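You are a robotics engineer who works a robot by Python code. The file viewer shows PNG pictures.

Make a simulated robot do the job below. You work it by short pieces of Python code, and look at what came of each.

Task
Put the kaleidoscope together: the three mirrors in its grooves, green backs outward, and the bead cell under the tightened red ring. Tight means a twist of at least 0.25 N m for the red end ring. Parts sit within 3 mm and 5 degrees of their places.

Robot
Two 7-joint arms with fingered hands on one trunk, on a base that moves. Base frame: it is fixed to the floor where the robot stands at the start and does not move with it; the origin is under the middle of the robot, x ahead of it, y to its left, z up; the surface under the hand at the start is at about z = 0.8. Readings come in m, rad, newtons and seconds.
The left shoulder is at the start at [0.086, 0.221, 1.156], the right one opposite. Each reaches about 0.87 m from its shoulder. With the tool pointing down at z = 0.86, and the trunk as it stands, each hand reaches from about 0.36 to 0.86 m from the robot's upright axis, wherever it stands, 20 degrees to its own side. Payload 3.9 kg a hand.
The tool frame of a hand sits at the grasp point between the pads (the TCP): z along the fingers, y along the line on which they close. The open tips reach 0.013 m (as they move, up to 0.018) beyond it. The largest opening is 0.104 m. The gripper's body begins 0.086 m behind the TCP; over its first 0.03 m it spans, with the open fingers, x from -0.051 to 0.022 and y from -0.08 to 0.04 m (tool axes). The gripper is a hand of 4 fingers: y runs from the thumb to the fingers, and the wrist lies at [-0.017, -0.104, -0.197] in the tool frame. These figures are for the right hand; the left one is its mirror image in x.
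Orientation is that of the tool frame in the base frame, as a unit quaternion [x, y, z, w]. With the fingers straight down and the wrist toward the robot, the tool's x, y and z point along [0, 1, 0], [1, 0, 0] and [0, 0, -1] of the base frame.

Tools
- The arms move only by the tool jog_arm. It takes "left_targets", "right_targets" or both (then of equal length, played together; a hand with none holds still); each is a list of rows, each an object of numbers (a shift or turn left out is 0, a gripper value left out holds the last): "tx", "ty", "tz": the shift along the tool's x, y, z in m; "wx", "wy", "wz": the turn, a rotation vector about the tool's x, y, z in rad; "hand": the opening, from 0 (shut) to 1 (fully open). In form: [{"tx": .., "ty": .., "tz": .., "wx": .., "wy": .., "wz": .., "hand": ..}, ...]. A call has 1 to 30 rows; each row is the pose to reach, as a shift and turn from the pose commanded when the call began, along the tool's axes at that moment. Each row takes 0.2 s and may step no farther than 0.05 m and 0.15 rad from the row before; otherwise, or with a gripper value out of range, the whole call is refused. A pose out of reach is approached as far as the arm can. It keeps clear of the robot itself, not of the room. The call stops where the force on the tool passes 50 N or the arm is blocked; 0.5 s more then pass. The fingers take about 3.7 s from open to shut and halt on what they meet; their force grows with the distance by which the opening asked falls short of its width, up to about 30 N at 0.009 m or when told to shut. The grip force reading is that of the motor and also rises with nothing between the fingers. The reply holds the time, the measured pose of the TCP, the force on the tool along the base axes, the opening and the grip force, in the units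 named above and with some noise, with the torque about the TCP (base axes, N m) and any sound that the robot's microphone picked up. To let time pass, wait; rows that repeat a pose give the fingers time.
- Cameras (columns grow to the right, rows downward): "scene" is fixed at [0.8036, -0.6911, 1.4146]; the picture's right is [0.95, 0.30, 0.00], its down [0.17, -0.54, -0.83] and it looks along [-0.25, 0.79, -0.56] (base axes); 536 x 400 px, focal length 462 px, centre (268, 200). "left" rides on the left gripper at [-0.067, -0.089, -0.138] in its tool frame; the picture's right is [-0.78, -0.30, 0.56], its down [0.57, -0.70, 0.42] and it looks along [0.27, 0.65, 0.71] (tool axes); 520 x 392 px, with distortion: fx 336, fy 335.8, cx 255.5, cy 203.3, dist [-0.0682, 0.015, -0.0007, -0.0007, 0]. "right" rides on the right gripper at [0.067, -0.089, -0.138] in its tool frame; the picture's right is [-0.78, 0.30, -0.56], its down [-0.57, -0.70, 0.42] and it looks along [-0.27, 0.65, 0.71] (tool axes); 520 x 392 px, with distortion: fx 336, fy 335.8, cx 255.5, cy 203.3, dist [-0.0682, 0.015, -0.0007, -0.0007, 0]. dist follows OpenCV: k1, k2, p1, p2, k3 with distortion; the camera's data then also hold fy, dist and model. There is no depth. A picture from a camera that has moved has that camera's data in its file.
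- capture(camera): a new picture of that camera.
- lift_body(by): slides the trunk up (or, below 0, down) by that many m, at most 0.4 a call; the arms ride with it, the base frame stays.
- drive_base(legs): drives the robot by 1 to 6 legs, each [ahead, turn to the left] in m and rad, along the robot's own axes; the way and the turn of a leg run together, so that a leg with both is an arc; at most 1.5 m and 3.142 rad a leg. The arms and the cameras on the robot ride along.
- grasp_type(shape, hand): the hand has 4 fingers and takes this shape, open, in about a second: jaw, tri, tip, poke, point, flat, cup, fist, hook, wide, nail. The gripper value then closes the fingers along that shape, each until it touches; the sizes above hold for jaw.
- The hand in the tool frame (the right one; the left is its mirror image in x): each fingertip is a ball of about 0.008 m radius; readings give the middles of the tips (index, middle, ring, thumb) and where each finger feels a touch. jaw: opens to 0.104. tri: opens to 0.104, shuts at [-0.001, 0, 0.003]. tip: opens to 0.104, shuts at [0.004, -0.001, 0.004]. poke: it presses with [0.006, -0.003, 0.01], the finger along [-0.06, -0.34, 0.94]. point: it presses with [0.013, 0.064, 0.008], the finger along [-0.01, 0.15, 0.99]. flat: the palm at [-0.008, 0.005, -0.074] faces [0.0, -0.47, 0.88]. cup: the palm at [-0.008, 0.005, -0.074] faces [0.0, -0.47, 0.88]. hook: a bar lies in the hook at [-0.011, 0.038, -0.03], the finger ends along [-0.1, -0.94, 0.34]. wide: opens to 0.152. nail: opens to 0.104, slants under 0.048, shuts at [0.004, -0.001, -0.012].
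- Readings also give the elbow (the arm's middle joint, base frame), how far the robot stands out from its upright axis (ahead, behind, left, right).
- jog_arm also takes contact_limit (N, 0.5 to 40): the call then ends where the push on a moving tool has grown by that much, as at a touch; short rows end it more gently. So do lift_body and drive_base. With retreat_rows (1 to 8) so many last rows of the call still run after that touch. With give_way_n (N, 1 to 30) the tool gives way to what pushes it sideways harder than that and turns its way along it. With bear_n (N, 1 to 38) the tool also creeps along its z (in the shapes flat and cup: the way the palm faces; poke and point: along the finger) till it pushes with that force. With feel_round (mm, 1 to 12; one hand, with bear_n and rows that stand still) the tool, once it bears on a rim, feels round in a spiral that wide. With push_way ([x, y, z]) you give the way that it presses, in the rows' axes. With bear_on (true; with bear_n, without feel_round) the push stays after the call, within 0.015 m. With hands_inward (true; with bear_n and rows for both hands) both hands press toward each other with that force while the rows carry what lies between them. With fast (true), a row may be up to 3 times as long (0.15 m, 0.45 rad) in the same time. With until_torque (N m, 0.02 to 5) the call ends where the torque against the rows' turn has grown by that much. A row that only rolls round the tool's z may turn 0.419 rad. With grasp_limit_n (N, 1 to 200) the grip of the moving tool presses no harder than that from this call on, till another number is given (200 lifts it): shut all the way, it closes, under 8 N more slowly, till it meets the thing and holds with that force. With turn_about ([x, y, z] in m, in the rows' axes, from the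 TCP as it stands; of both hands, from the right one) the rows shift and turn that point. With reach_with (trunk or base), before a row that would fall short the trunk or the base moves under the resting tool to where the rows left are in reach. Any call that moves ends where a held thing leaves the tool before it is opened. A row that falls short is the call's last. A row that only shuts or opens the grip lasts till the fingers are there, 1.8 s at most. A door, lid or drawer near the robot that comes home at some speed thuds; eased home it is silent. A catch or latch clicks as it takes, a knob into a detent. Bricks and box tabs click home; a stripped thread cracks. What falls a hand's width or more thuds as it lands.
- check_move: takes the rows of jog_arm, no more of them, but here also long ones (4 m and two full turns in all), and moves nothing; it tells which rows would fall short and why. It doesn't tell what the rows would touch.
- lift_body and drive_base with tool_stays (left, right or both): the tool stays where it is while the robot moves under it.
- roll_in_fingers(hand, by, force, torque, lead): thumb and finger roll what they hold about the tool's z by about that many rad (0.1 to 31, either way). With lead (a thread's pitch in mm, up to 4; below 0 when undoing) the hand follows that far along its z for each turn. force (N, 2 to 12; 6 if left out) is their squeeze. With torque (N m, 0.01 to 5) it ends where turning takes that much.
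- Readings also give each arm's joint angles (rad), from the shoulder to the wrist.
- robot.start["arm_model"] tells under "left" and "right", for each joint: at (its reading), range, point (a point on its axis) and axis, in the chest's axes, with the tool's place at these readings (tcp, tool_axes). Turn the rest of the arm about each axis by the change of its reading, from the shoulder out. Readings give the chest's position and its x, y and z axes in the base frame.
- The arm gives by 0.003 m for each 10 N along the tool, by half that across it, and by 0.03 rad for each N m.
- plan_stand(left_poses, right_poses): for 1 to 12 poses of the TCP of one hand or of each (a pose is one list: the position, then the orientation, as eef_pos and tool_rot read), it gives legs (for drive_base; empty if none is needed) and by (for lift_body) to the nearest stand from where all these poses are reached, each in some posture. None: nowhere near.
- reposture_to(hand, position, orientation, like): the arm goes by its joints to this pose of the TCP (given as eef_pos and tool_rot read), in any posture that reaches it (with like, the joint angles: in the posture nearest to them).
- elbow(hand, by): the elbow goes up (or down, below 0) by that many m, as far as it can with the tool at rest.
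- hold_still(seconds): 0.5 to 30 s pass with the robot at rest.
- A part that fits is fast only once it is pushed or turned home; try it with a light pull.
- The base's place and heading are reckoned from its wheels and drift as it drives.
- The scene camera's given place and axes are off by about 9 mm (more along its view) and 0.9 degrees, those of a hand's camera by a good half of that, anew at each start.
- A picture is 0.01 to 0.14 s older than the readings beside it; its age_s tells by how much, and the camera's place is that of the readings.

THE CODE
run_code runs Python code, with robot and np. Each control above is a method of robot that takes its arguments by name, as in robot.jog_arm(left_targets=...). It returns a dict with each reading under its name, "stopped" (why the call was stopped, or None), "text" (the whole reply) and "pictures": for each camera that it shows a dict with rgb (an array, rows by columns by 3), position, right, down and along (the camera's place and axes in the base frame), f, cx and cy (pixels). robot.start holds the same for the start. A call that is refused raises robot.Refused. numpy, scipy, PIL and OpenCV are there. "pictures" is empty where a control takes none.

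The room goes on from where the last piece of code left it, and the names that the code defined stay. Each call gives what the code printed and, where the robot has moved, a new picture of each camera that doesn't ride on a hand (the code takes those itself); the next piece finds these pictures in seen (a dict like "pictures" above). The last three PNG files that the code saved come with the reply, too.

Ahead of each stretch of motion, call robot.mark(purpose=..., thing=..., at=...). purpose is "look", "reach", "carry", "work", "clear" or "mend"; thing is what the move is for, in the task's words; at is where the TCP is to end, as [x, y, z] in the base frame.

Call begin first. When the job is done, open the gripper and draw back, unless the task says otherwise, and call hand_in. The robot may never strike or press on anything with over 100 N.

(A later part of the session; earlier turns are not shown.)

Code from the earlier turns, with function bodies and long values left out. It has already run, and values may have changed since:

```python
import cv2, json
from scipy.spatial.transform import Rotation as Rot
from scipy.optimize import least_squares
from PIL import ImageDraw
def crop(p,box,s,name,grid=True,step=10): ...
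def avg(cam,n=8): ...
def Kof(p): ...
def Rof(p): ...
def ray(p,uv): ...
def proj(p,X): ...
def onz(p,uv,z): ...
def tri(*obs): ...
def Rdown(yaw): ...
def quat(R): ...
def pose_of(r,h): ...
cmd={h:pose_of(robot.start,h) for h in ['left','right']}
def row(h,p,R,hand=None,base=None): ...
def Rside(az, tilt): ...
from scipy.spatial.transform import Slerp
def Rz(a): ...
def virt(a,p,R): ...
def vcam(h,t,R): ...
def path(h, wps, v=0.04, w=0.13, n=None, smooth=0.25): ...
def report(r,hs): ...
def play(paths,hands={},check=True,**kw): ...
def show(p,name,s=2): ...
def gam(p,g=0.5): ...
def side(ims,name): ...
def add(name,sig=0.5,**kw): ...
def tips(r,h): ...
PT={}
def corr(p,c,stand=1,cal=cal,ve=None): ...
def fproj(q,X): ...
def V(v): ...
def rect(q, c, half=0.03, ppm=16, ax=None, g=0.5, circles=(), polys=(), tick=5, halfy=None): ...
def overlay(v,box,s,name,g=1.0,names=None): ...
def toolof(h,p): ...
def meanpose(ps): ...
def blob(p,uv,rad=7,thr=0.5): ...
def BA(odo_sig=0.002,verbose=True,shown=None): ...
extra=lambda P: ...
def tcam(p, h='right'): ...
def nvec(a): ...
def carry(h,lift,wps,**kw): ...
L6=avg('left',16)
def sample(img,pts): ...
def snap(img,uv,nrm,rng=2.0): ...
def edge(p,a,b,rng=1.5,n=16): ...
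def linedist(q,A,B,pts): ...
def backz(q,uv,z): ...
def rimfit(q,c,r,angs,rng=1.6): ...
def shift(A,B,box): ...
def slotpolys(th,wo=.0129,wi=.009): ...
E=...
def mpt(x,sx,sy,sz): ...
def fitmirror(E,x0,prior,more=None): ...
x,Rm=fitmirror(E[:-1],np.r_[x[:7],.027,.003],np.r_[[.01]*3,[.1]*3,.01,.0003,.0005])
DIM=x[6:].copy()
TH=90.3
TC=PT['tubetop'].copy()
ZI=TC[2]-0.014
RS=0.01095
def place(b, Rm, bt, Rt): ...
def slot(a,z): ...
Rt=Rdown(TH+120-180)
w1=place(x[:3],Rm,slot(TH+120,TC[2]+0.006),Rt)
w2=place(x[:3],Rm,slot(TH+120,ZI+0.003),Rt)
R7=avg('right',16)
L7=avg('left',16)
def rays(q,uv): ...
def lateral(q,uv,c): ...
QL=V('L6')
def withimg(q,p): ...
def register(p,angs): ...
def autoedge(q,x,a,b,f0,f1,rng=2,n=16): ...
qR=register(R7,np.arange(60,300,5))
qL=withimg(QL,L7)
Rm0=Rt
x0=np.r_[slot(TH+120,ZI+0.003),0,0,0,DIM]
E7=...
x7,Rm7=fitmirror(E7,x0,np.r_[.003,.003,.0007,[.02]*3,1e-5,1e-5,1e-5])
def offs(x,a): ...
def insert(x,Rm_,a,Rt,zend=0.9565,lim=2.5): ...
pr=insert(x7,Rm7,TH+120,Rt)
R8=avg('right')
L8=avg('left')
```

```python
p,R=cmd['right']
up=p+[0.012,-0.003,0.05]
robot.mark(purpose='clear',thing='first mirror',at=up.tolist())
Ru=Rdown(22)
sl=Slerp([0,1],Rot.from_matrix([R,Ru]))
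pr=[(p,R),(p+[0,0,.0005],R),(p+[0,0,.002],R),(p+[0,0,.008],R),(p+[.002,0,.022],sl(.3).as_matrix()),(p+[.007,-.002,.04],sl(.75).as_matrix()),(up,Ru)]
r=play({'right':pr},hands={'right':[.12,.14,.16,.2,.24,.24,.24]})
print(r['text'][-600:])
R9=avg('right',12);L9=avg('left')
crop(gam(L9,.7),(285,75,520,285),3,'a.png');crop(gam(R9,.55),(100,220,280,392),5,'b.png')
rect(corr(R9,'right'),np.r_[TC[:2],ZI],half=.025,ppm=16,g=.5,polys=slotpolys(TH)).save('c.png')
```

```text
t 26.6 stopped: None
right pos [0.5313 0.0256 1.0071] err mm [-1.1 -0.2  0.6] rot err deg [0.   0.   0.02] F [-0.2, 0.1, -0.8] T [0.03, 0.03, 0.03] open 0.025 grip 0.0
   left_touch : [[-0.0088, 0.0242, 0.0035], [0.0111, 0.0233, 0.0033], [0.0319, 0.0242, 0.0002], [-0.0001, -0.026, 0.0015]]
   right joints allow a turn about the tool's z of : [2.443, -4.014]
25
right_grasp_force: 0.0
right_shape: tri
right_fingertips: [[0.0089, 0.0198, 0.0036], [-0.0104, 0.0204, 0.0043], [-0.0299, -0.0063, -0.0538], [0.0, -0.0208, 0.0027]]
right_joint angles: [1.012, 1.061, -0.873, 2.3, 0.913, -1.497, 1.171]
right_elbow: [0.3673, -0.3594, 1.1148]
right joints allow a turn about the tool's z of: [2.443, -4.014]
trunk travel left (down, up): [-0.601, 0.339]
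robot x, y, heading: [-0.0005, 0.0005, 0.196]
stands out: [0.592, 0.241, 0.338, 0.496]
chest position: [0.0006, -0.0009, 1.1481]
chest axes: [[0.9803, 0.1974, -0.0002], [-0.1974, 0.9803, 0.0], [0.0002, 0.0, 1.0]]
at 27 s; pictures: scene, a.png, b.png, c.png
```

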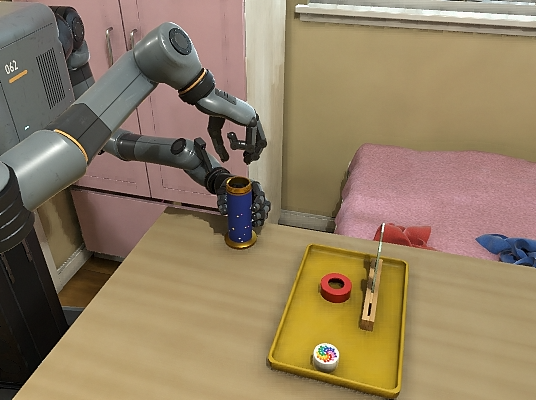

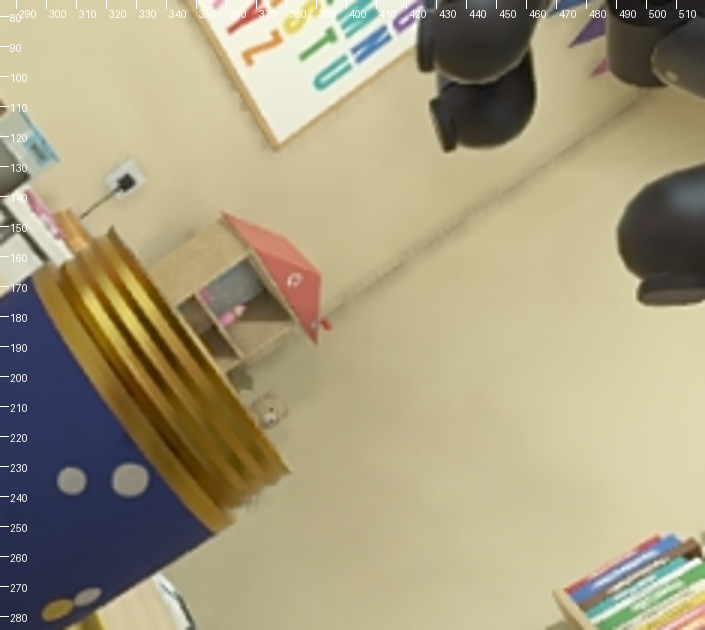

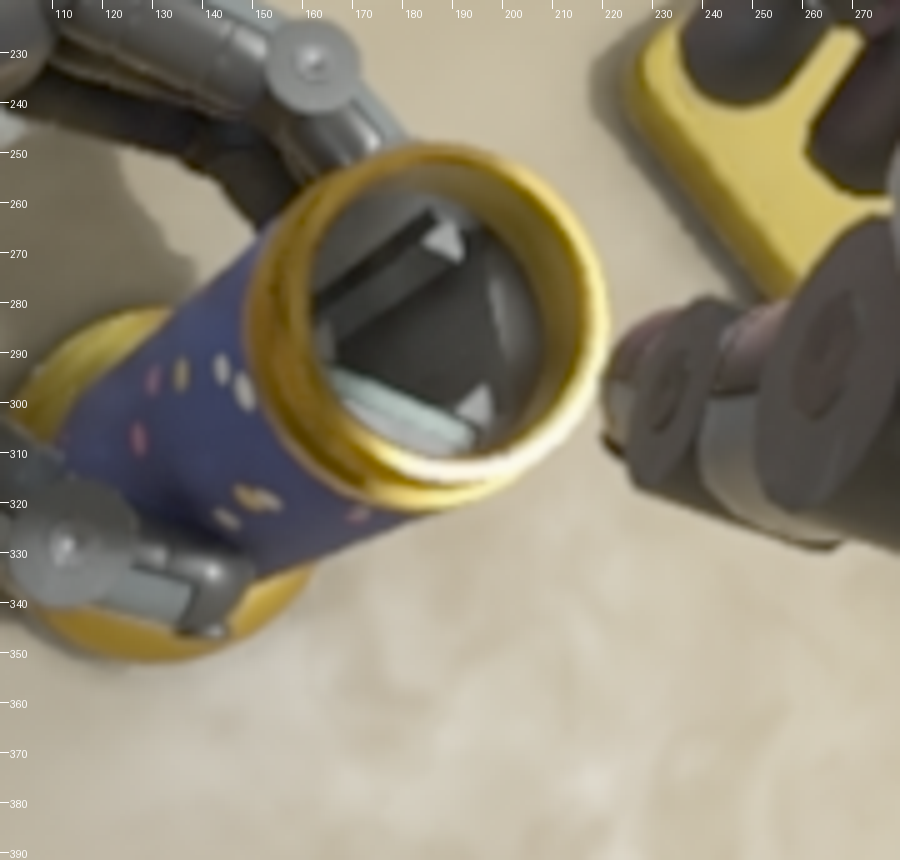

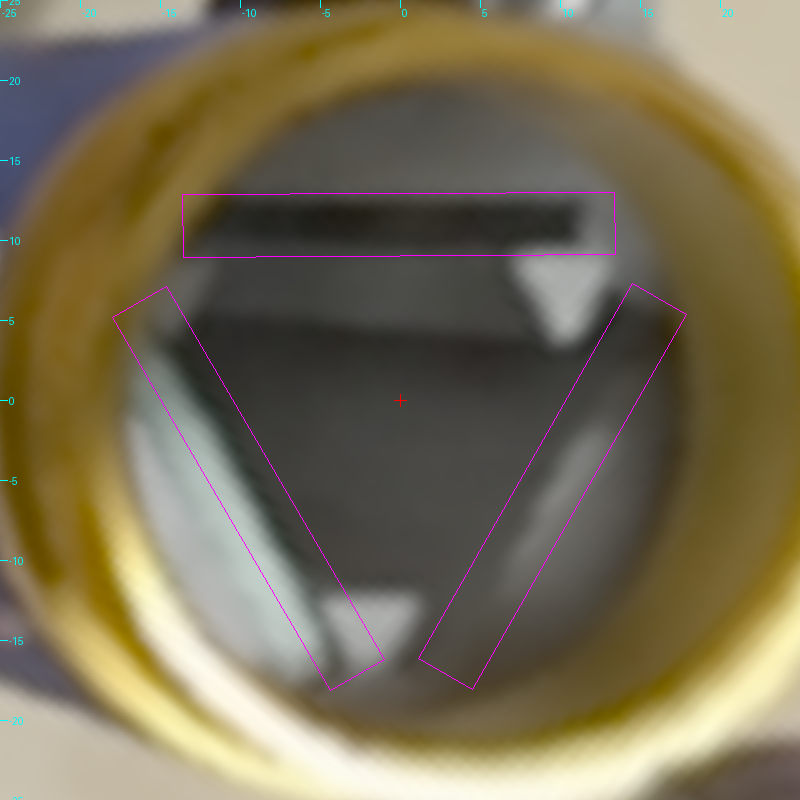

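```python
Rrel=Rot.from_rotvec(np.radians([4.5,0,2])).as_matrix()
Rp=Rdown(0.2)@Rrel.T
def reach_mirror(g):
    pr=path('right',[([0.70,g[1]*0.7,1.0],Slerp([0,1],Rot.from_matrix([cmd['right'][1],Rp]))(.75).as_matrix()),(g+[-0.02,0,0.055],Rp),(g+[0,0,0.03],Rp)])
    return pr+[(g+[0,0,0.017],Rp),(g+[0,0,0.006],Rp),(g,Rp)]
g2=np.array([0.8155,-0.0581,0.918])
robot.mark(purpose='reach',thing='second mirror',at=g2.tolist())
pr=reach_mirror(g2); n=len(pr)
r=play({'right':pr+[pr[-1]]*5},hands={'right':[.24]*n+[.17,.12,.07,0,0]},grasp_limit_n=15)
print(r['right_fingertips'])
R10=avg('right')
crop(gam(R10,.6),(100,150,320,360),4,'a.png')
```

```text
t 32.7 stopped: None
right pos [ 0.8158 -0.0582  0.9172] err mm [ 0.3 -0.1 -0.8] rot err deg [0.22 0.05 0.32] F [0.0, -1.1, -1.1] T [-0.02, -0.03, 0.03] open 0.006 grip 14.9
   left_mean force : [-0.18, -0.22, -0.01]
   left_touch : [[-0.0088, 0.024, 0.0044], [0.0112, 0.0243, 0.0022], [0.0315, 0.0246, -0.0004], [0.0003, -0.0265, 0.0016]]
   right_mean force : [0.0, -0.02, -0.04]
   right_touch : [[0.008, 0.0042, 0.0014], [-0.011, 0.0031, 0.0017], None, [0.0008, -0.0002, 0.0018]]
   right joints allow a turn about the tool's z of : [1.047, -1.047]
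[[0.0086, 0.0095, 0.0027], [-0.0111, 0.0074, 0.0029], [-0.0298, -0.0074, -0.0611], [0.0009, -0.0061, 0.0014]]
at 33 s; pictures: scene, a.png
```

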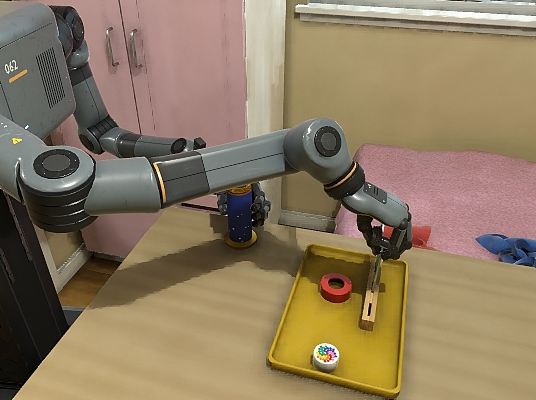

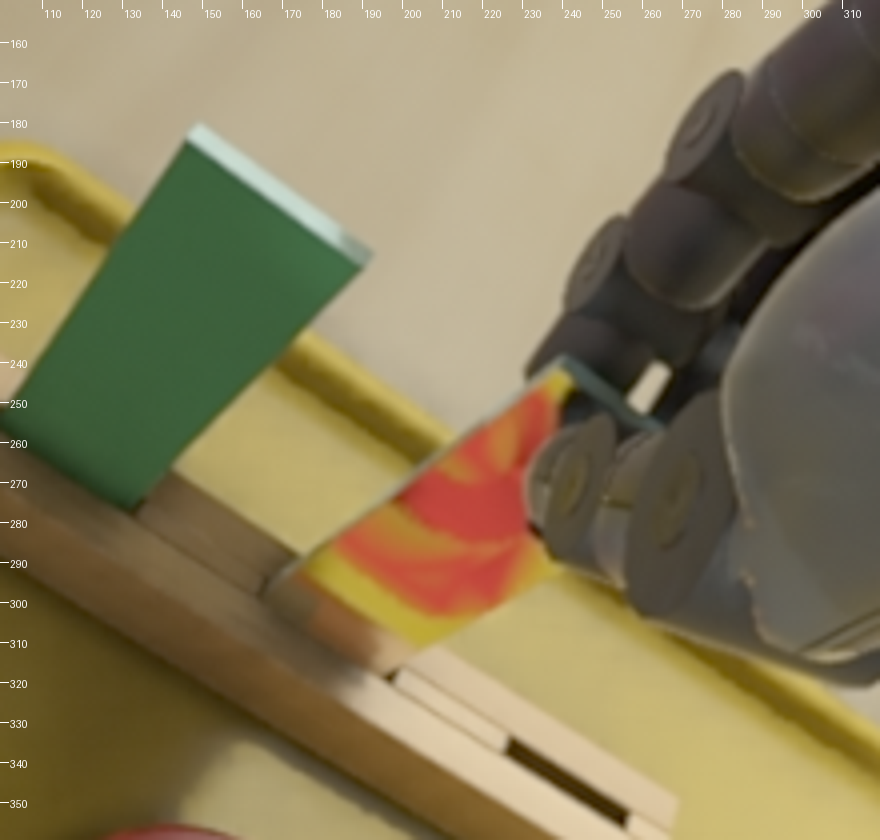

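```python
bT=np.array([-0.002,-0.008,0.1088]); RT=Rot.from_rotvec(np.radians([5,-0.5,2.5])).as_matrix()
a2=TH; Rt=Rdown(a2); Rg=Rt@RT.T; hov=slot(a2,TC[2]+0.009)-Rg@bT
sl=Slerp([0,1],Rot.from_matrix([Rp,Rg]))
pr=carry('right',[0.005,0.014,0.026,0.042],[([0.775,-0.055,1.015],sl(.15).as_matrix()),([0.64,0.0,1.075],sl(.65).as_matrix()),(hov,Rg)])
robot.mark(purpose='carry',thing='second mirror',at=hov.tolist())
r=play({'right':pr})
R11=avg('right',16);L11=avg('left',16);S11=avg('scene',12)
crop(gam(L11,.8),(285,60,520,265),5,'a.png');crop(gam(R11,.6),(135,230,270,340),8,'b.png')
print(shift(L6,L11,(225,200,340,280)))
```

```text
t 36.8 stopped: None
right pos [0.5275 0.0455 1.0611] err mm [-2.6  0.6 -0.1] rot err deg [-0.07  0.05  0.18] F [-0.3, 0.2, -0.5] T [-0.04, 0.01, -0.02] open 0.0059 grip 15.2
   left_touch : [[-0.0094, 0.0239, 0.0027], [0.0109, 0.0237, 0.0033], [0.0322, 0.0238, -0.0017], [0.0001, -0.0249, 0.002]]
   right_touch : [[0.0081, 0.0036, 0.002], [-0.0117, 0.0037, 0.0019], None, [-0.0004, -0.0001, 0.0015]]
   right joints allow a turn about the tool's z of : [3.665, -2.618]
(array([0.4635, 0.4283], dtype=float32), 0.9700327785287645)
at 37 s; pictures: scene, a.png, b.png
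```

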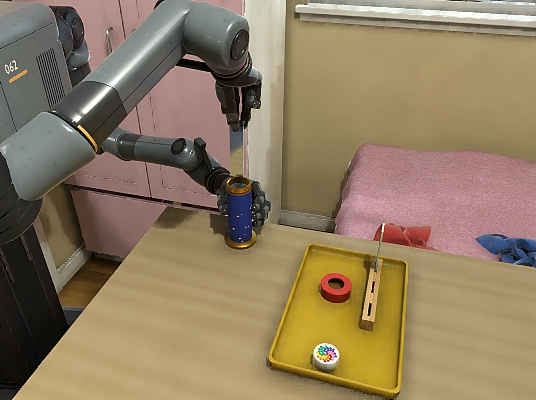

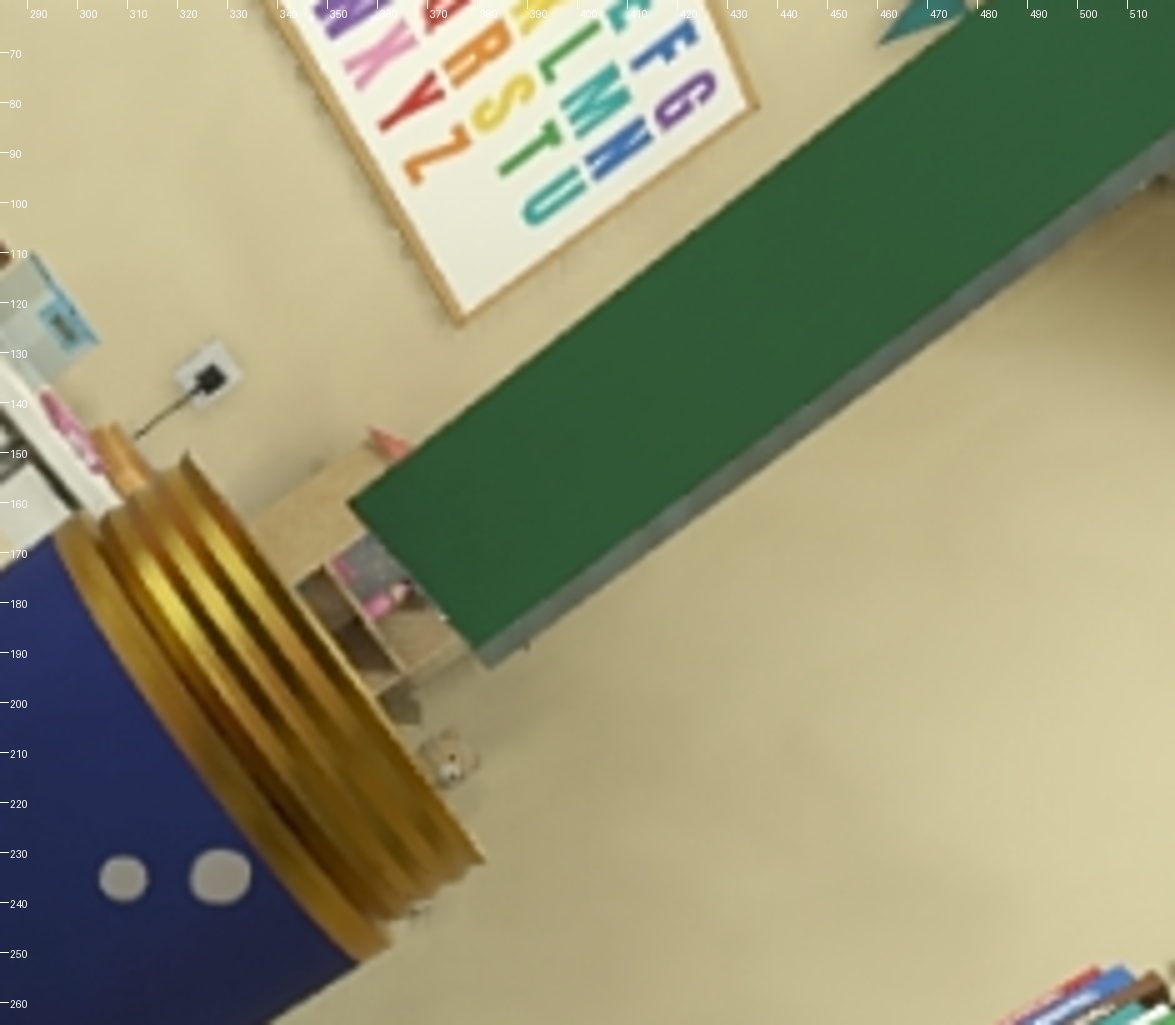

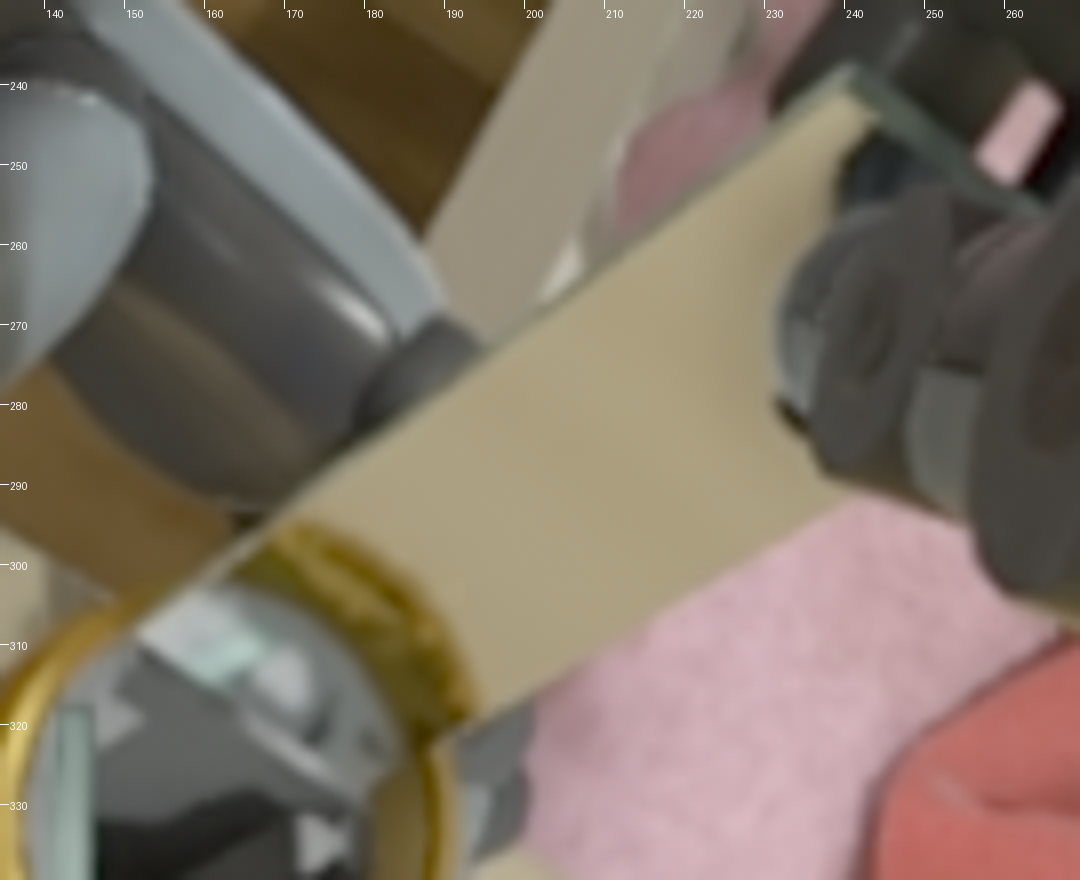

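```python
def regleft(p):
    q=withimg(QL,p); ls=[]
    for a,b in [((250,201.5),(293,169)),((300,287.3),(353,254.3))]:
        ls.append(np.median(lateral(q,edge(p,a,b,3,20),TC)[0]))
    d=TC[:2]-q['position'][:2]; d/=np.linalg.norm(d); off=np.mean(ls)/1000
    q['position']=q['position']+off*np.array([-d[1],d[0],0])
    dl=[]
    for n_,uv in dict(s0=(328,234),s1=(309,234),s2=(267,252),s3=(236,266)).items():
        l,z=lateral(q,[blob(p,uv,9)],PT[n_]); dl.append((l[0],(z[0]-PT[n_][2])*1000))
    print('left reg',np.round(ls,2),'spots lat,z',np.round(np.mean(dl,0),2))
    return q
regleft(L7)
qL=regleft(L11)
qR=register(R11,np.arange(150,375,5))
side([rect(qR,np.r_[TC[:2],ZI],half=.025,ppm=12,g=.6,polys=slotpolys(TH)),crop(gam(R11,.7),(125,285,205,365),8,'a.png')],'a.png')
Rm0=Rt; x0=np.r_[slot(a2,TC[2]+0.009),0,0,0,DIM]
print({k:fproj(qL,mpt(x0,*k))[0].round(1) for k in [(1,1,0),(-1,1,0),(1,-1,0)]})
EL=[(qL,(-1,1,0),(-1,1,1),edge(L11,(368,149.3),(478,62.5)),.3),(qL,(1,1,0),(1,1,1),edge(L11,(382,187.8),(516,87.7)),.3),(qL,(1,-1,0),(1,-1,1),edge(L11,(392,186.3),(500,106.7)),.3),(qL,(1,1,0),(-1,1,0),edge(L11,(356,163),(377,187.3)),.3)]
ER=[(qR,(1,-1,0),(1,-1,1),edge(R11,(172,293.3),(236,243.6),1.2),.6),(qR,(-1,-1,0),(-1,-1,1),edge(R11,(195,319.7),(238,293.3)),.4),(qR,(1,-1,1),(-1,-1,1),edge(R11,(241,242),(243.5,244),n=4),.5),(qR,(1,-1,0),(-1,-1,0),edge(R11,(153,310),(159.5,314.7),n=6),.5)]
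x,Rm=fitmirror(EL+ER,x0,np.r_[[.01]*3,[.1]*3,.0005,1e-4,1e-4]); offs(x,a2)
```

```text
left reg [-25.    25.07] spots lat,z [-0.02  0.  ]
left reg [-24.99  25.17] spots lat,z [0.42 0.08]
rim in right cam [ 0.5763 -0.3254] 0.021159099665404663 0.2895174622152358 39
{(1, 1, 0): array([368.5, 176.6]), (-1, 1, 0): array([344.9, 148.2]), (1, -1, 0): array([371.3, 180.7])}
edge mean res px [0.01, -0.01, -0.01, 0.03, 0.21, -0.11, 0.08, 0.02]
fit [0.5262 0.0417 0.9523] [-2.27  0.73 -0.54] [116.0883  26.5636   2.7354]
offset outward -4.79  along 5.11  height 23.16
at 37 s; pictures: a.png
```

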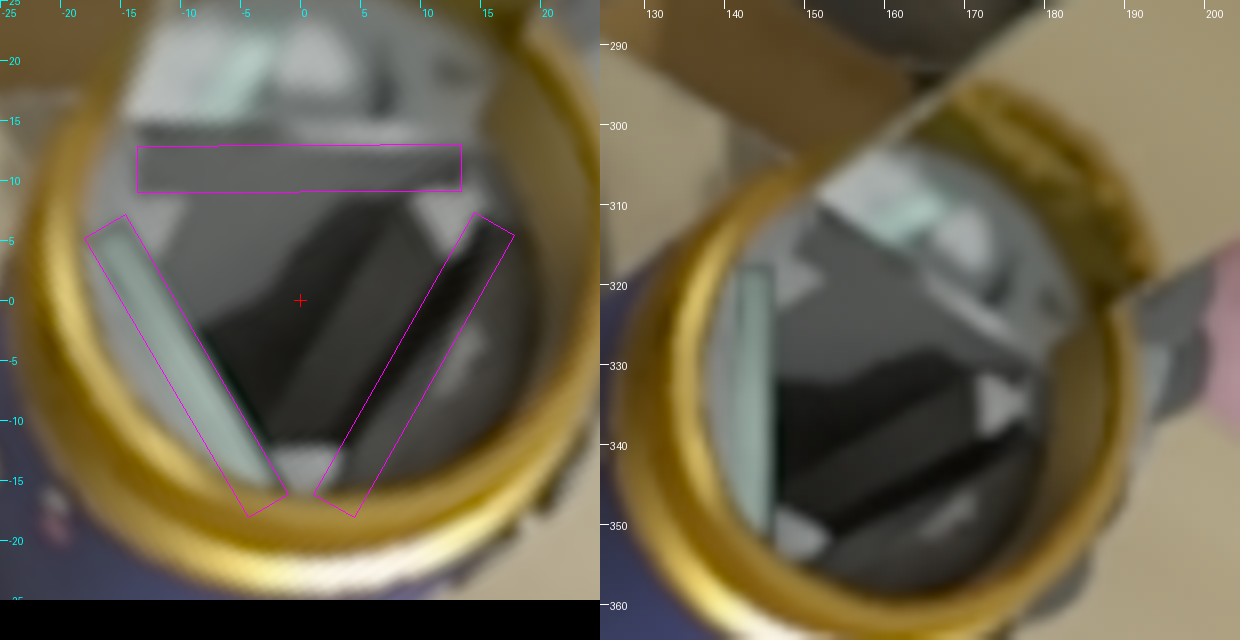

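```python
TH=91.1; a2=TH; Rt=Rdown(a2); DIM=(DIM+x[6:])/2
w1=place(x[:3],Rm,slot(a2,TC[2]+0.004),Rt);w2=place(x[:3],Rm,slot(a2,ZI+0.003),Rt)
pr=path('right',[w1],n=2)+[(w1[0]+(w2[0]-w1[0])*f,w2[1]) for f in [.2,.5,.8,1]]
robot.mark(purpose='carry',thing='second mirror',at=w2[0].tolist())
r=play({'right':pr},contact_limit=3)
R12=avg('right',16);L12=avg('left',16)
qL=regleft(L12);qR=register(R12,np.arange(150,385,5))
Rm0=Rt; x0=np.r_[slot(a2,ZI+0.003),0,0,0,DIM]; x12=x0
for rng in [2.2,1.5]:
    EL=[(qL,a,b,autoedge(qL,x12,a,b,.2,.75,rng,20),.3) for a,b in [((-1,1,0),(-1,1,1)),((1,-1,0),(1,-1,1))]+([((1,1,0),(1,1,1))] if rng<2 else [])]
    print([len(e[3]) for e in EL])
    x12,Rm12=fitmirror([e for e in EL if len(e[3])]+[(qR,)+e[1:] for e in ER],x0,np.r_[.003,.003,.0007,[.02]*3,.0003,1e-4,1e-4]); offs(x12,a2)
crop(gam(L12,.8),(285,60,520,265),4,'a.png')
rect(qR,np.r_[TC[:2],ZI],half=.025,ppm=16,g=.6,polys=slotpolys(TH)).save('b.png')
```

```text
t 38.5 stopped: None
right pos [0.5322 0.0455 1.0399] err mm [-1.4 -0.  -1.2] rot err deg [-0.03  0.43 -0.03] F [0.0, -0.4, 0.3] T [0.02, 0.03, 0.0] open 0.0053 grip 14.6
   left_touch : [[-0.0088, 0.0242, 0.0034], [0.0106, 0.0243, 0.003], [0.0325, 0.0237, -0.0003], [-0.0007, -0.0244, 0.0021]]
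   right_touch : [[0.0088, 0.0045, 0.0031], [-0.0112, 0.0034, 0.0025], None, [0.0004, 0.0013, 0.0022]]
   right joints allow a turn about the tool's z of : [3.142, -2.793]
left reg [-24.98  25.15] spots lat,z [ 0.34 -0.01]
rim in right cam [0.9268 0.1045] 0.020841769357766608 0.2261522041903851 41
[20, 4]
edge mean res px [-0.0, -0.42, 0.25, -0.07, 0.1, -0.1]
fit [0.5313 0.0465 0.9321] [-0.37  0.15 -0.84] [116.0566  26.5231   2.7365]
offset outward -0.08  along -0.15  height 3.00
[20, 16, 18]
edge mean res px [-0.01, -0.07, -0.01, 0.16, -0.03, 0.13, -0.22]
fit [0.5313 0.0466 0.9315] [-0.41  0.18 -1.94] [116.126   26.4483   2.6817]
offset outward 0.10  along -0.21  height 2.38
at 38 s; pictures: scene, a.png, b.png
```

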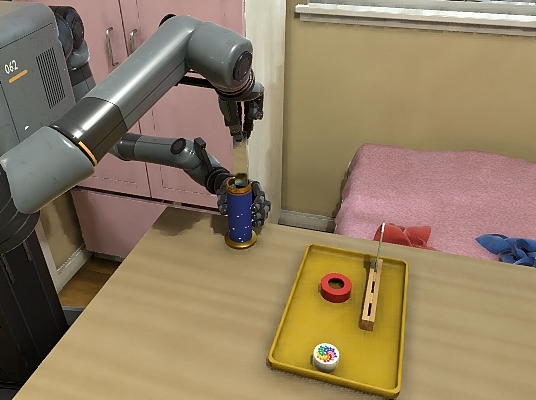

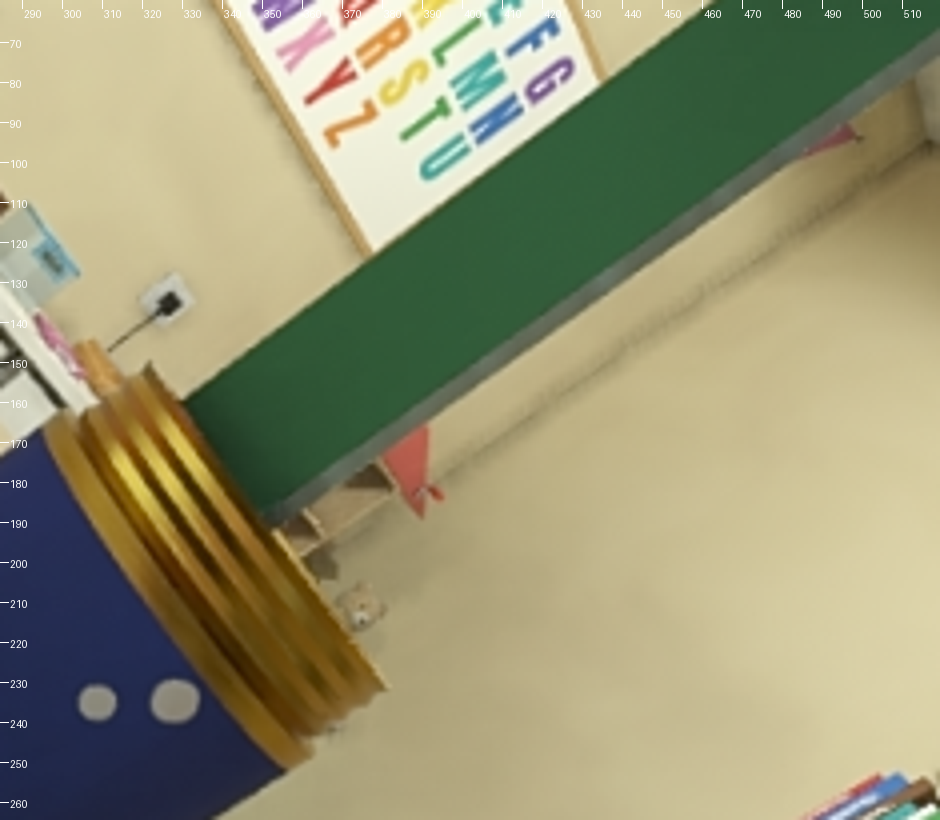

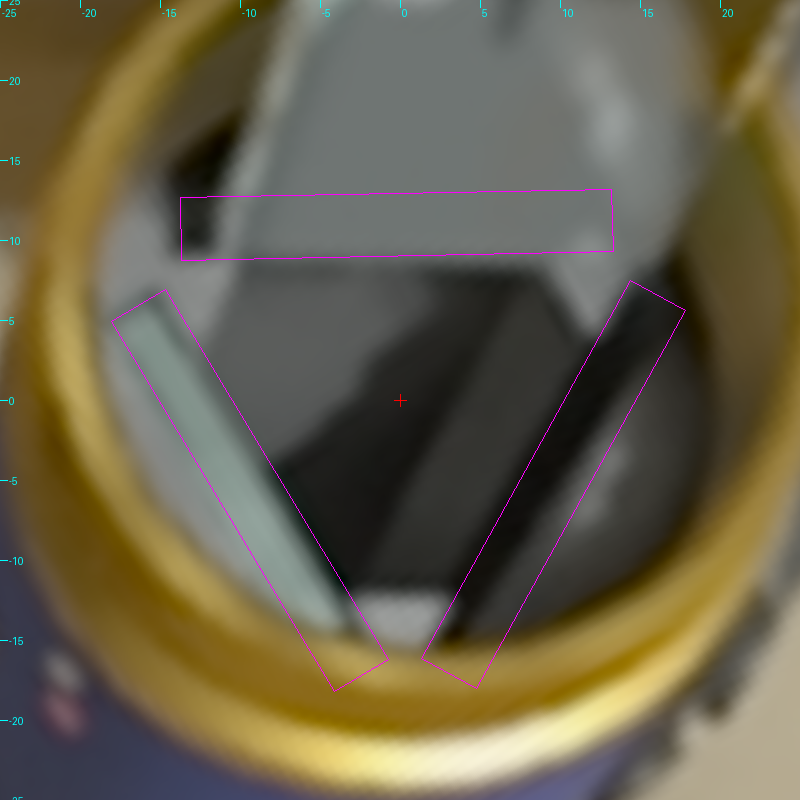

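```python
def over_m(q,x,box,s,g=.6):
    im=crop(gam(q,g),box,s,'a.png'); d=ImageDraw.Draw(im)
    for a,b in [((1,-1,0),(1,-1,1)),((-1,-1,0),(-1,-1,1)),((1,1,0),(1,1,1)),((1,-1,0),(-1,-1,0)),((1,-1,1),(-1,-1,1))]:
        A,B=mpt(x,*a),mpt(x,*b)
        for u in (fproj(q,A+(B-A)*np.linspace(0,1,14)[:,None])-box[:2]+.5)*s: d.ellipse([u[0]-1,u[1]-1,u[0]+1,u[1]+1],fill='red')
    return im
over_m(qR,x12,(125,230,270,375),7).save('b.png')
side([crop(gam(R11,.7),(130,270,215,355),7,'a.png'),crop(gam(R12,.7),(130,270,215,355),7,'a.png')],'a.png')
```

```text
at 38 s; pictures: b.png, a.png
```

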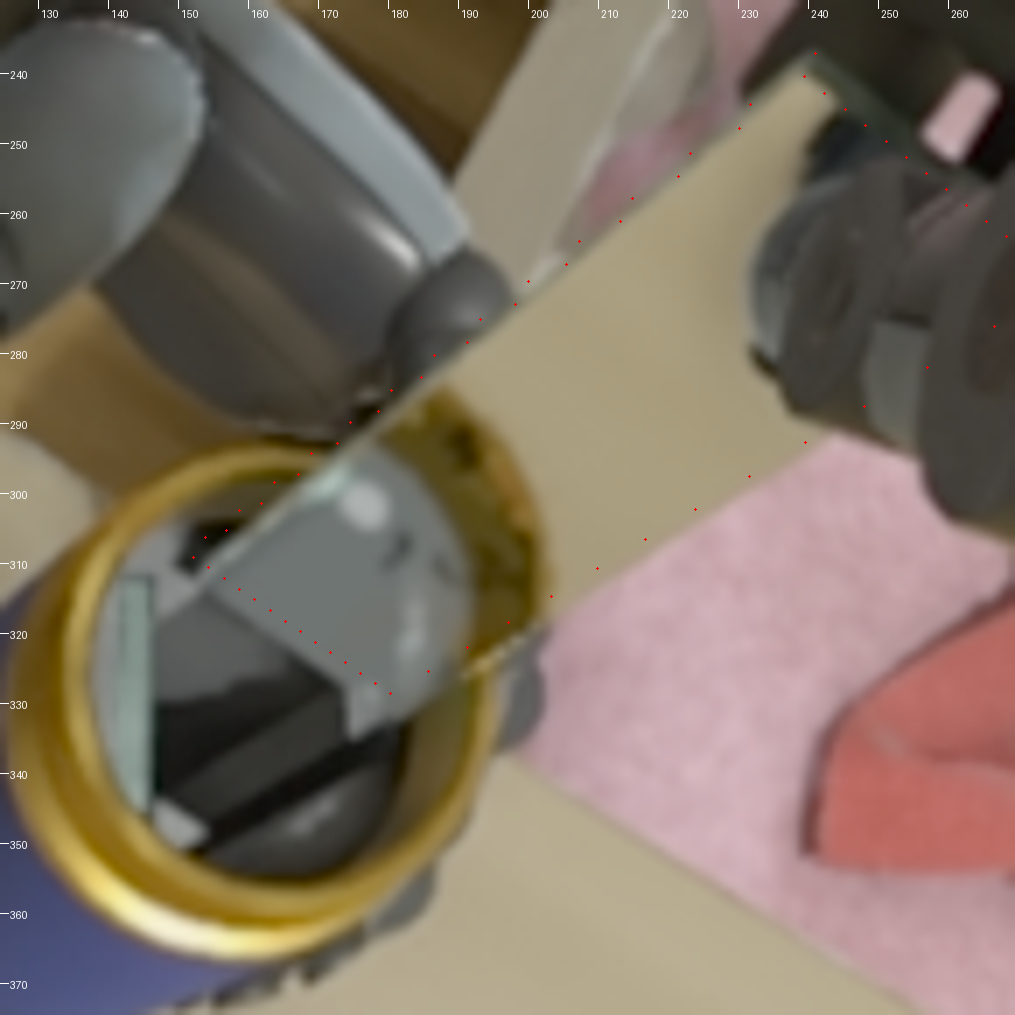

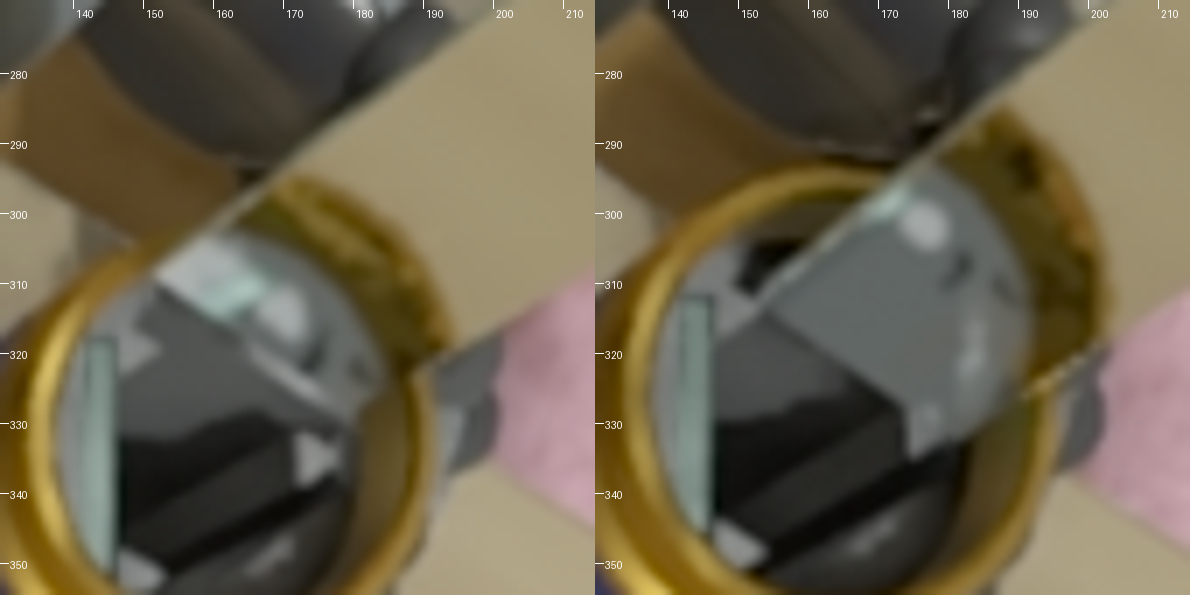

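```python
qR=register(R12,np.arange(125,370,5))
ER=[(qR,(1,-1,0),(1,-1,1),edge(R12,(179,291.3),(185,286.3),1.2,5),.6),(qR,(1,1,0),(1,1,1),edge(R12,(156,308.3),(196,275),1.5,14),.6),(qR,(1,-1,0),(1,-1,1),edge(R12,(232,246.5),(237,242.3),1.2,4),.6),(qR,(-1,-1,0),(-1,-1,1),edge(R12,(204,317.3),(240,293.3)),.4),(qR,(1,-1,1),(-1,-1,1),edge(R12,(241,242),(243.5,244),n=4),.5),(qR,(1,-1,0),(-1,-1,0),edge(R12,(156,315.5),(172,326.7),n=12),.4)]
x12,Rm12=fitmirror(EL+ER,x0,np.r_[.003,.003,.001,[.03]*3,.0003,1e-4,1e-4]); offs(x12,a2)
over_m(qR,x12,(125,230,270,375),7).save('b.png')
R13=avg('right',8); print(shift(R12,R13,(150,270,235,335)))
```

```text
rim in right cam [0.9012 0.4173] 0.02103583270416428 0.3027545444986357 44
edge mean res px [0.03, -0.07, -0.02, -0.81, 0.18, 0.95, -0.03, 0.17, -0.11]
fit [0.5336 0.0448 0.9305] [-1.26 -0.9  -1.81] [117.3675  26.5984   2.7265]
offset outward -1.80  along -2.47  height 1.35
(array([-0.0001,  0.0002], dtype=float32), 0.9999960189926149)
at 38 s; pictures: a.png, b.png
```

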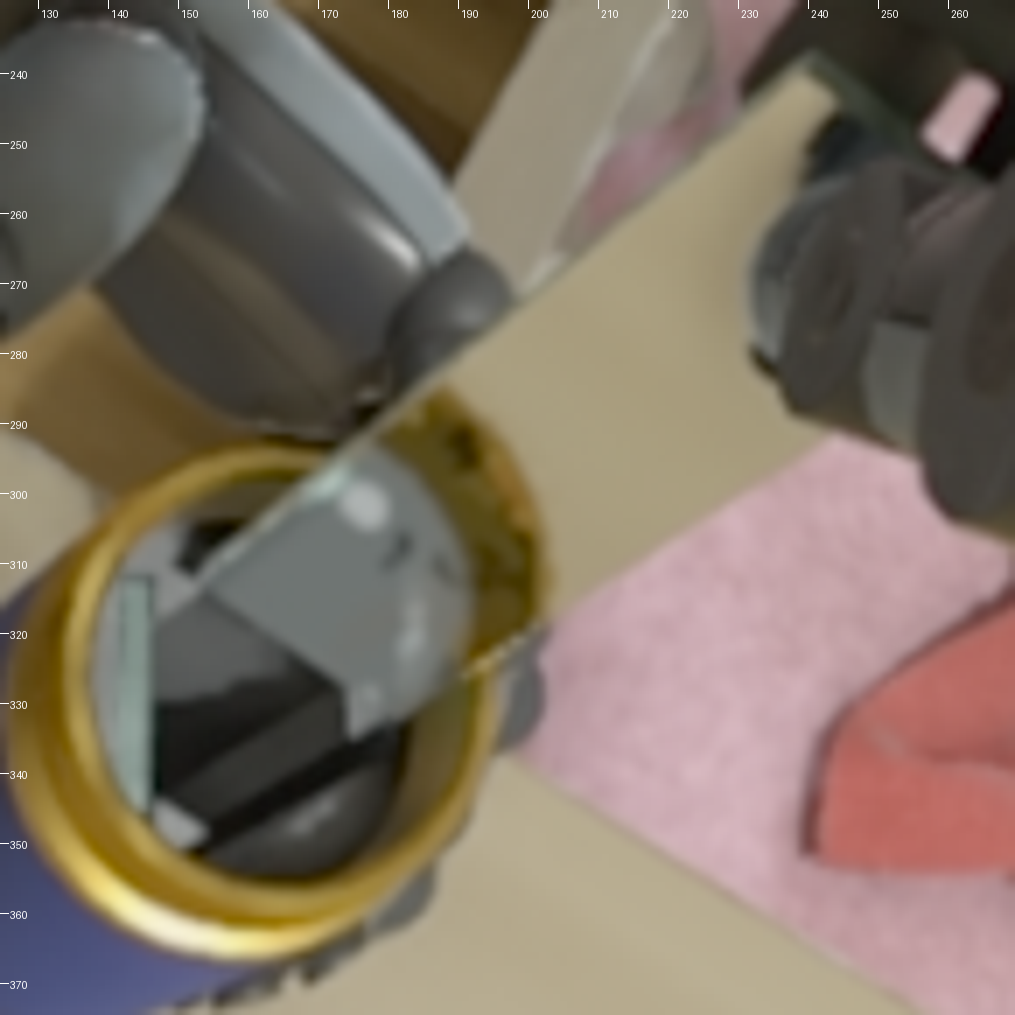

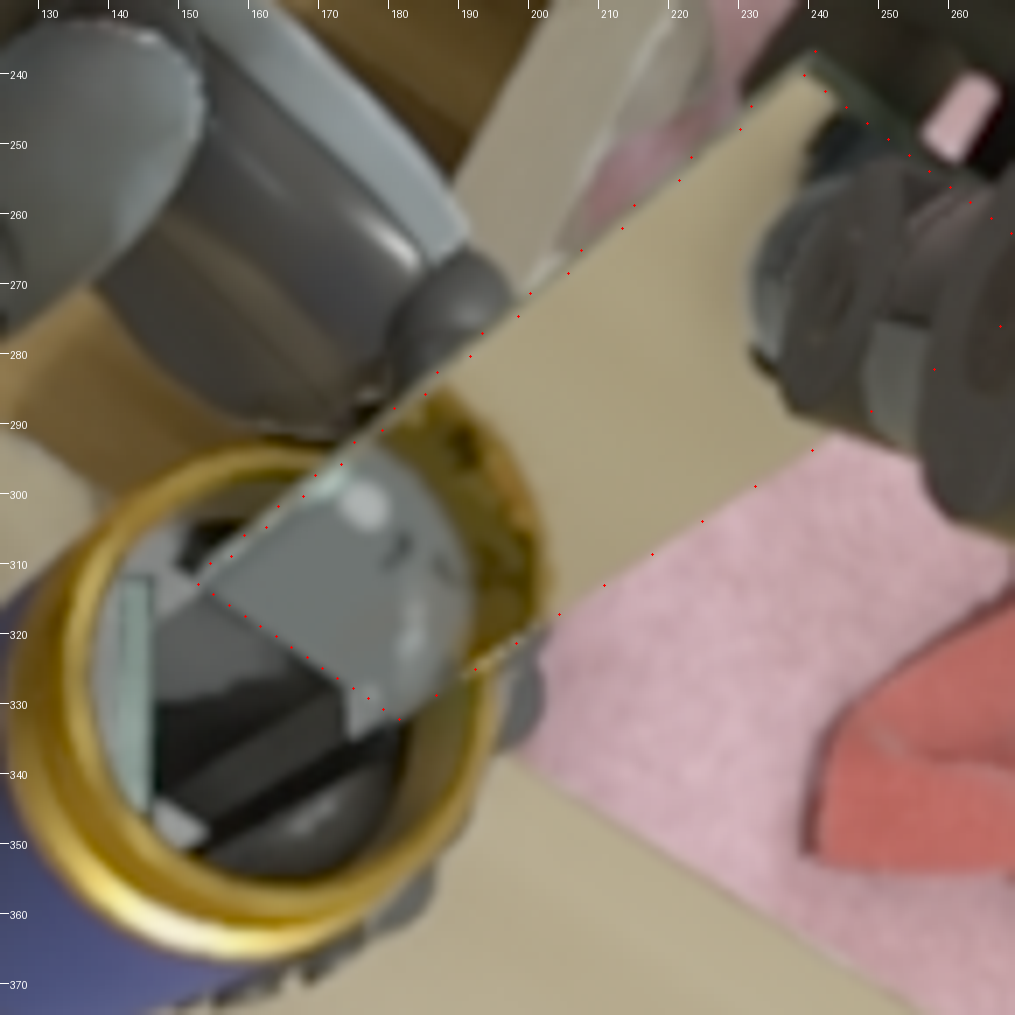

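```python
w2=place(x12[:3],Rm12,slot(a2,x12[2]+0.0005),Rt)
robot.mark(purpose='carry',thing='second mirror',at=w2[0].tolist())
r=play({'right':path('right',[w2],n=3)},contact_limit=3)
R13=avg('right',16);L13=avg('left',16)
qL=regleft(L13);qR=register(R13,np.arange(125,370,5))
x0=np.r_[slot(a2,ZI+0.002),0,0,0,DIM]; x13=x0
EL=[(qL,a,b,autoedge(qL,x13,a,b,.2,.75,2,20),.3) for a,b in [((-1,1,0),(-1,1,1)),((1,-1,0),(1,-1,1)),((1,1,0),(1,1,1))]]
print([len(e[3]) for e in EL])
ER=[(qR,(1,1,0),(1,1,1),edge(R13,(156,308.3),(196,275),1.5,14),.6),(qR,(-1,-1,0),(-1,-1,1),edge(R13,(204,317.3),(240,293.3)),.4),(qR,(1,-1,1),(-1,-1,1),edge(R13,(241,242),(243.5,244),n=4),.5),(qR,(1,-1,0),(-1,-1,0),edge(R13,(156,315.5),(172,326.7),n=12),.4)]
x13,Rm13=fitmirror([e for e in EL+ER if len(e[3])],x0,np.r_[.003,.003,.001,[.03]*3,.001,1e-4,1e-4]); offs(x13,a2)
over_m(qR,x13,(125,230,270,375),7).save('a.png')
rect(qR,np.r_[TC[:2],ZI],half=.025,ppm=16,g=.6,polys=slotpolys(TH)).save('b.png')
```

```text
t 39.6 stopped: None
right pos [0.5325 0.0452 1.0408] err mm [-0.4  0.4 -0.8] rot err deg [0.17 0.15 0.15] F [1.0, -0.7, 1.2] T [-0.03, 0.0, 0.0] open 0.0053 grip 14.7
   left_touch : [[-0.0086, 0.0239, 0.0041], [0.012, 0.0248, 0.0032], [0.0324, 0.0239, -0.0001], [0.0003, -0.0255, 0.0016]]
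   right_touch : [[0.0077, 0.0042, 0.0035], [-0.0107, 0.0029, 0.0026], None, [0.0, 0.0013, 0.0021]]
   right joints allow a turn about the tool's z of : [3.142, -2.618]
left reg [-25.05  25.06] spots lat,z [ 0.36 -0.01]
rim in right cam [0.0373 1.1807] 0.022266691890478005 0.3333225705395682 43
[15, 15, 19]
edge mean res px [0.01, -0.11, -0.01, -0.02, 0.07, 0.03, 0.01]
fit [0.5326 0.0465 0.9325] [0.31 0.07 1.1 ] [116.8579  26.4707   2.6906]
offset outward -0.07  along -1.50  height 3.34
at 40 s; pictures: scene, a.png, b.png
```

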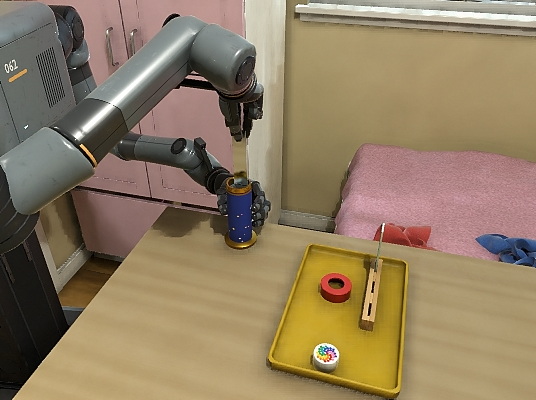

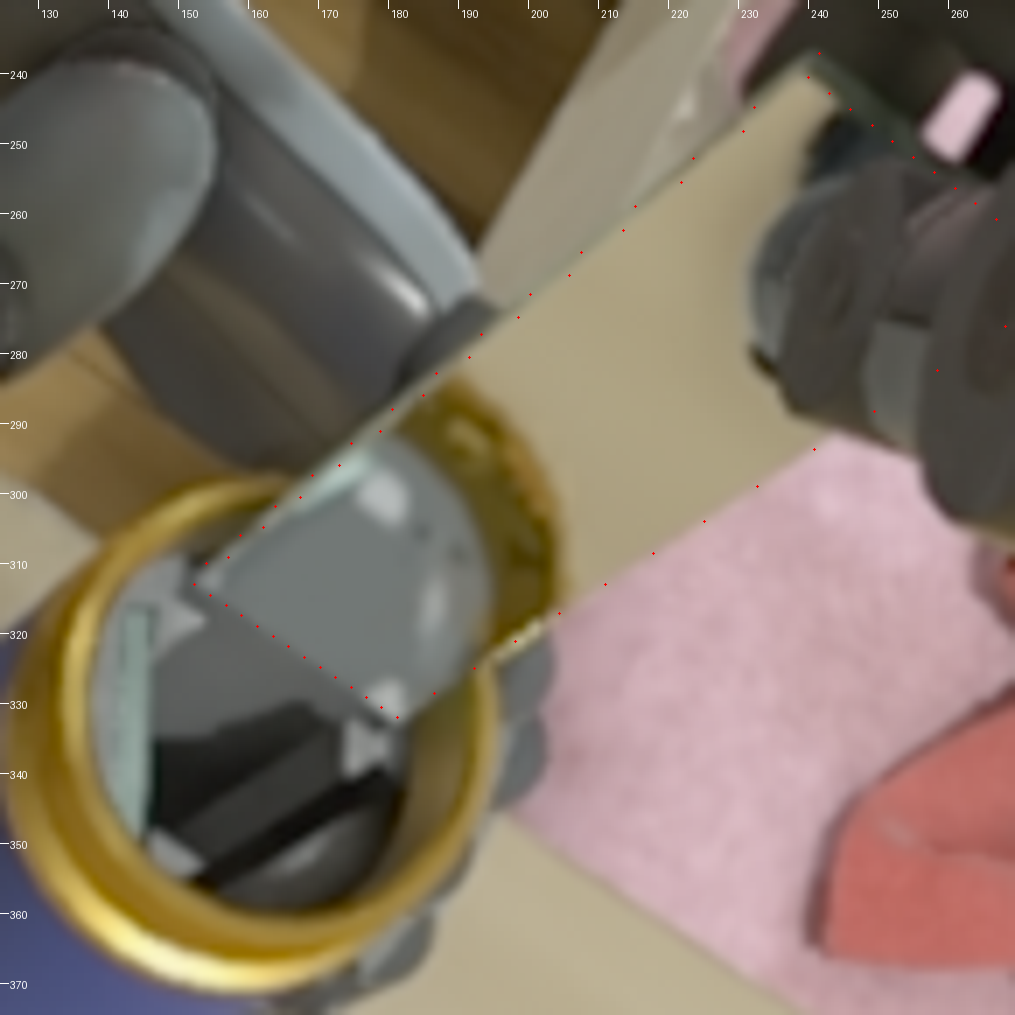

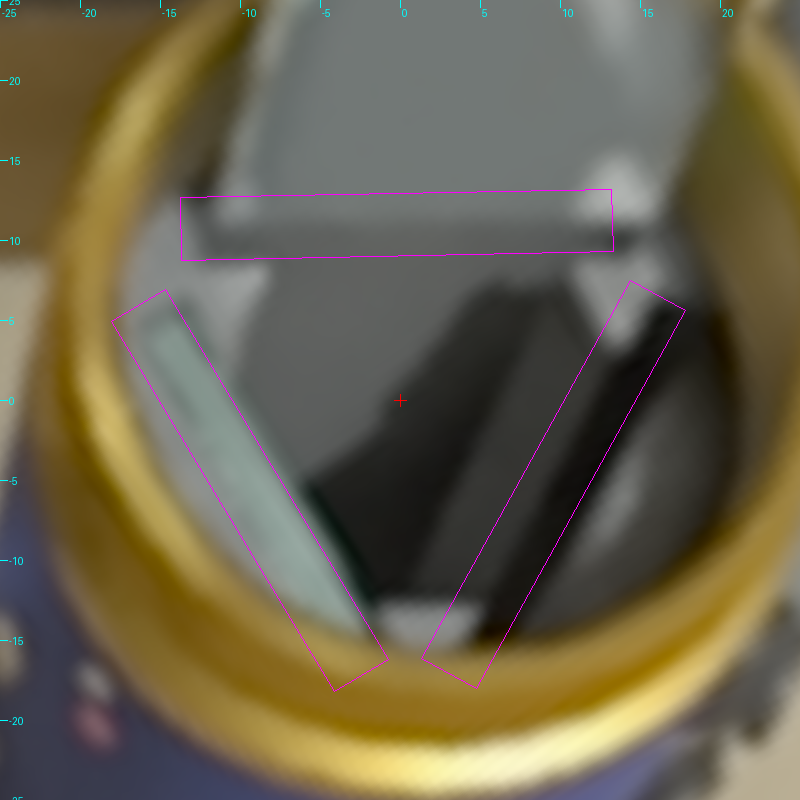

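```python
qR['position']=qR['position']-np.array([0.00155,-0.0005,0])
x13,Rm13=fitmirror([e for e in EL+ER if len(e[3])],x0,np.r_[.003,.003,.001,[.03]*3,.001,1e-4,1e-4]); offs(x13,a2)
rect(qR,np.r_[TC[:2],ZI],half=.025,ppm=16,g=.6,polys=slotpolys(TH)).save('b.png')
```

```text
edge mean res px [0.0, -0.1, -0.02, 0.05, 0.07, 0.04, -0.01]
fit [0.5313 0.0475 0.9314] [0.29 0.06 0.58] [117.241   26.4777   2.6507]
offset outward 0.98  along -0.21  height 2.28
at 40 s; pictures: b.png
```

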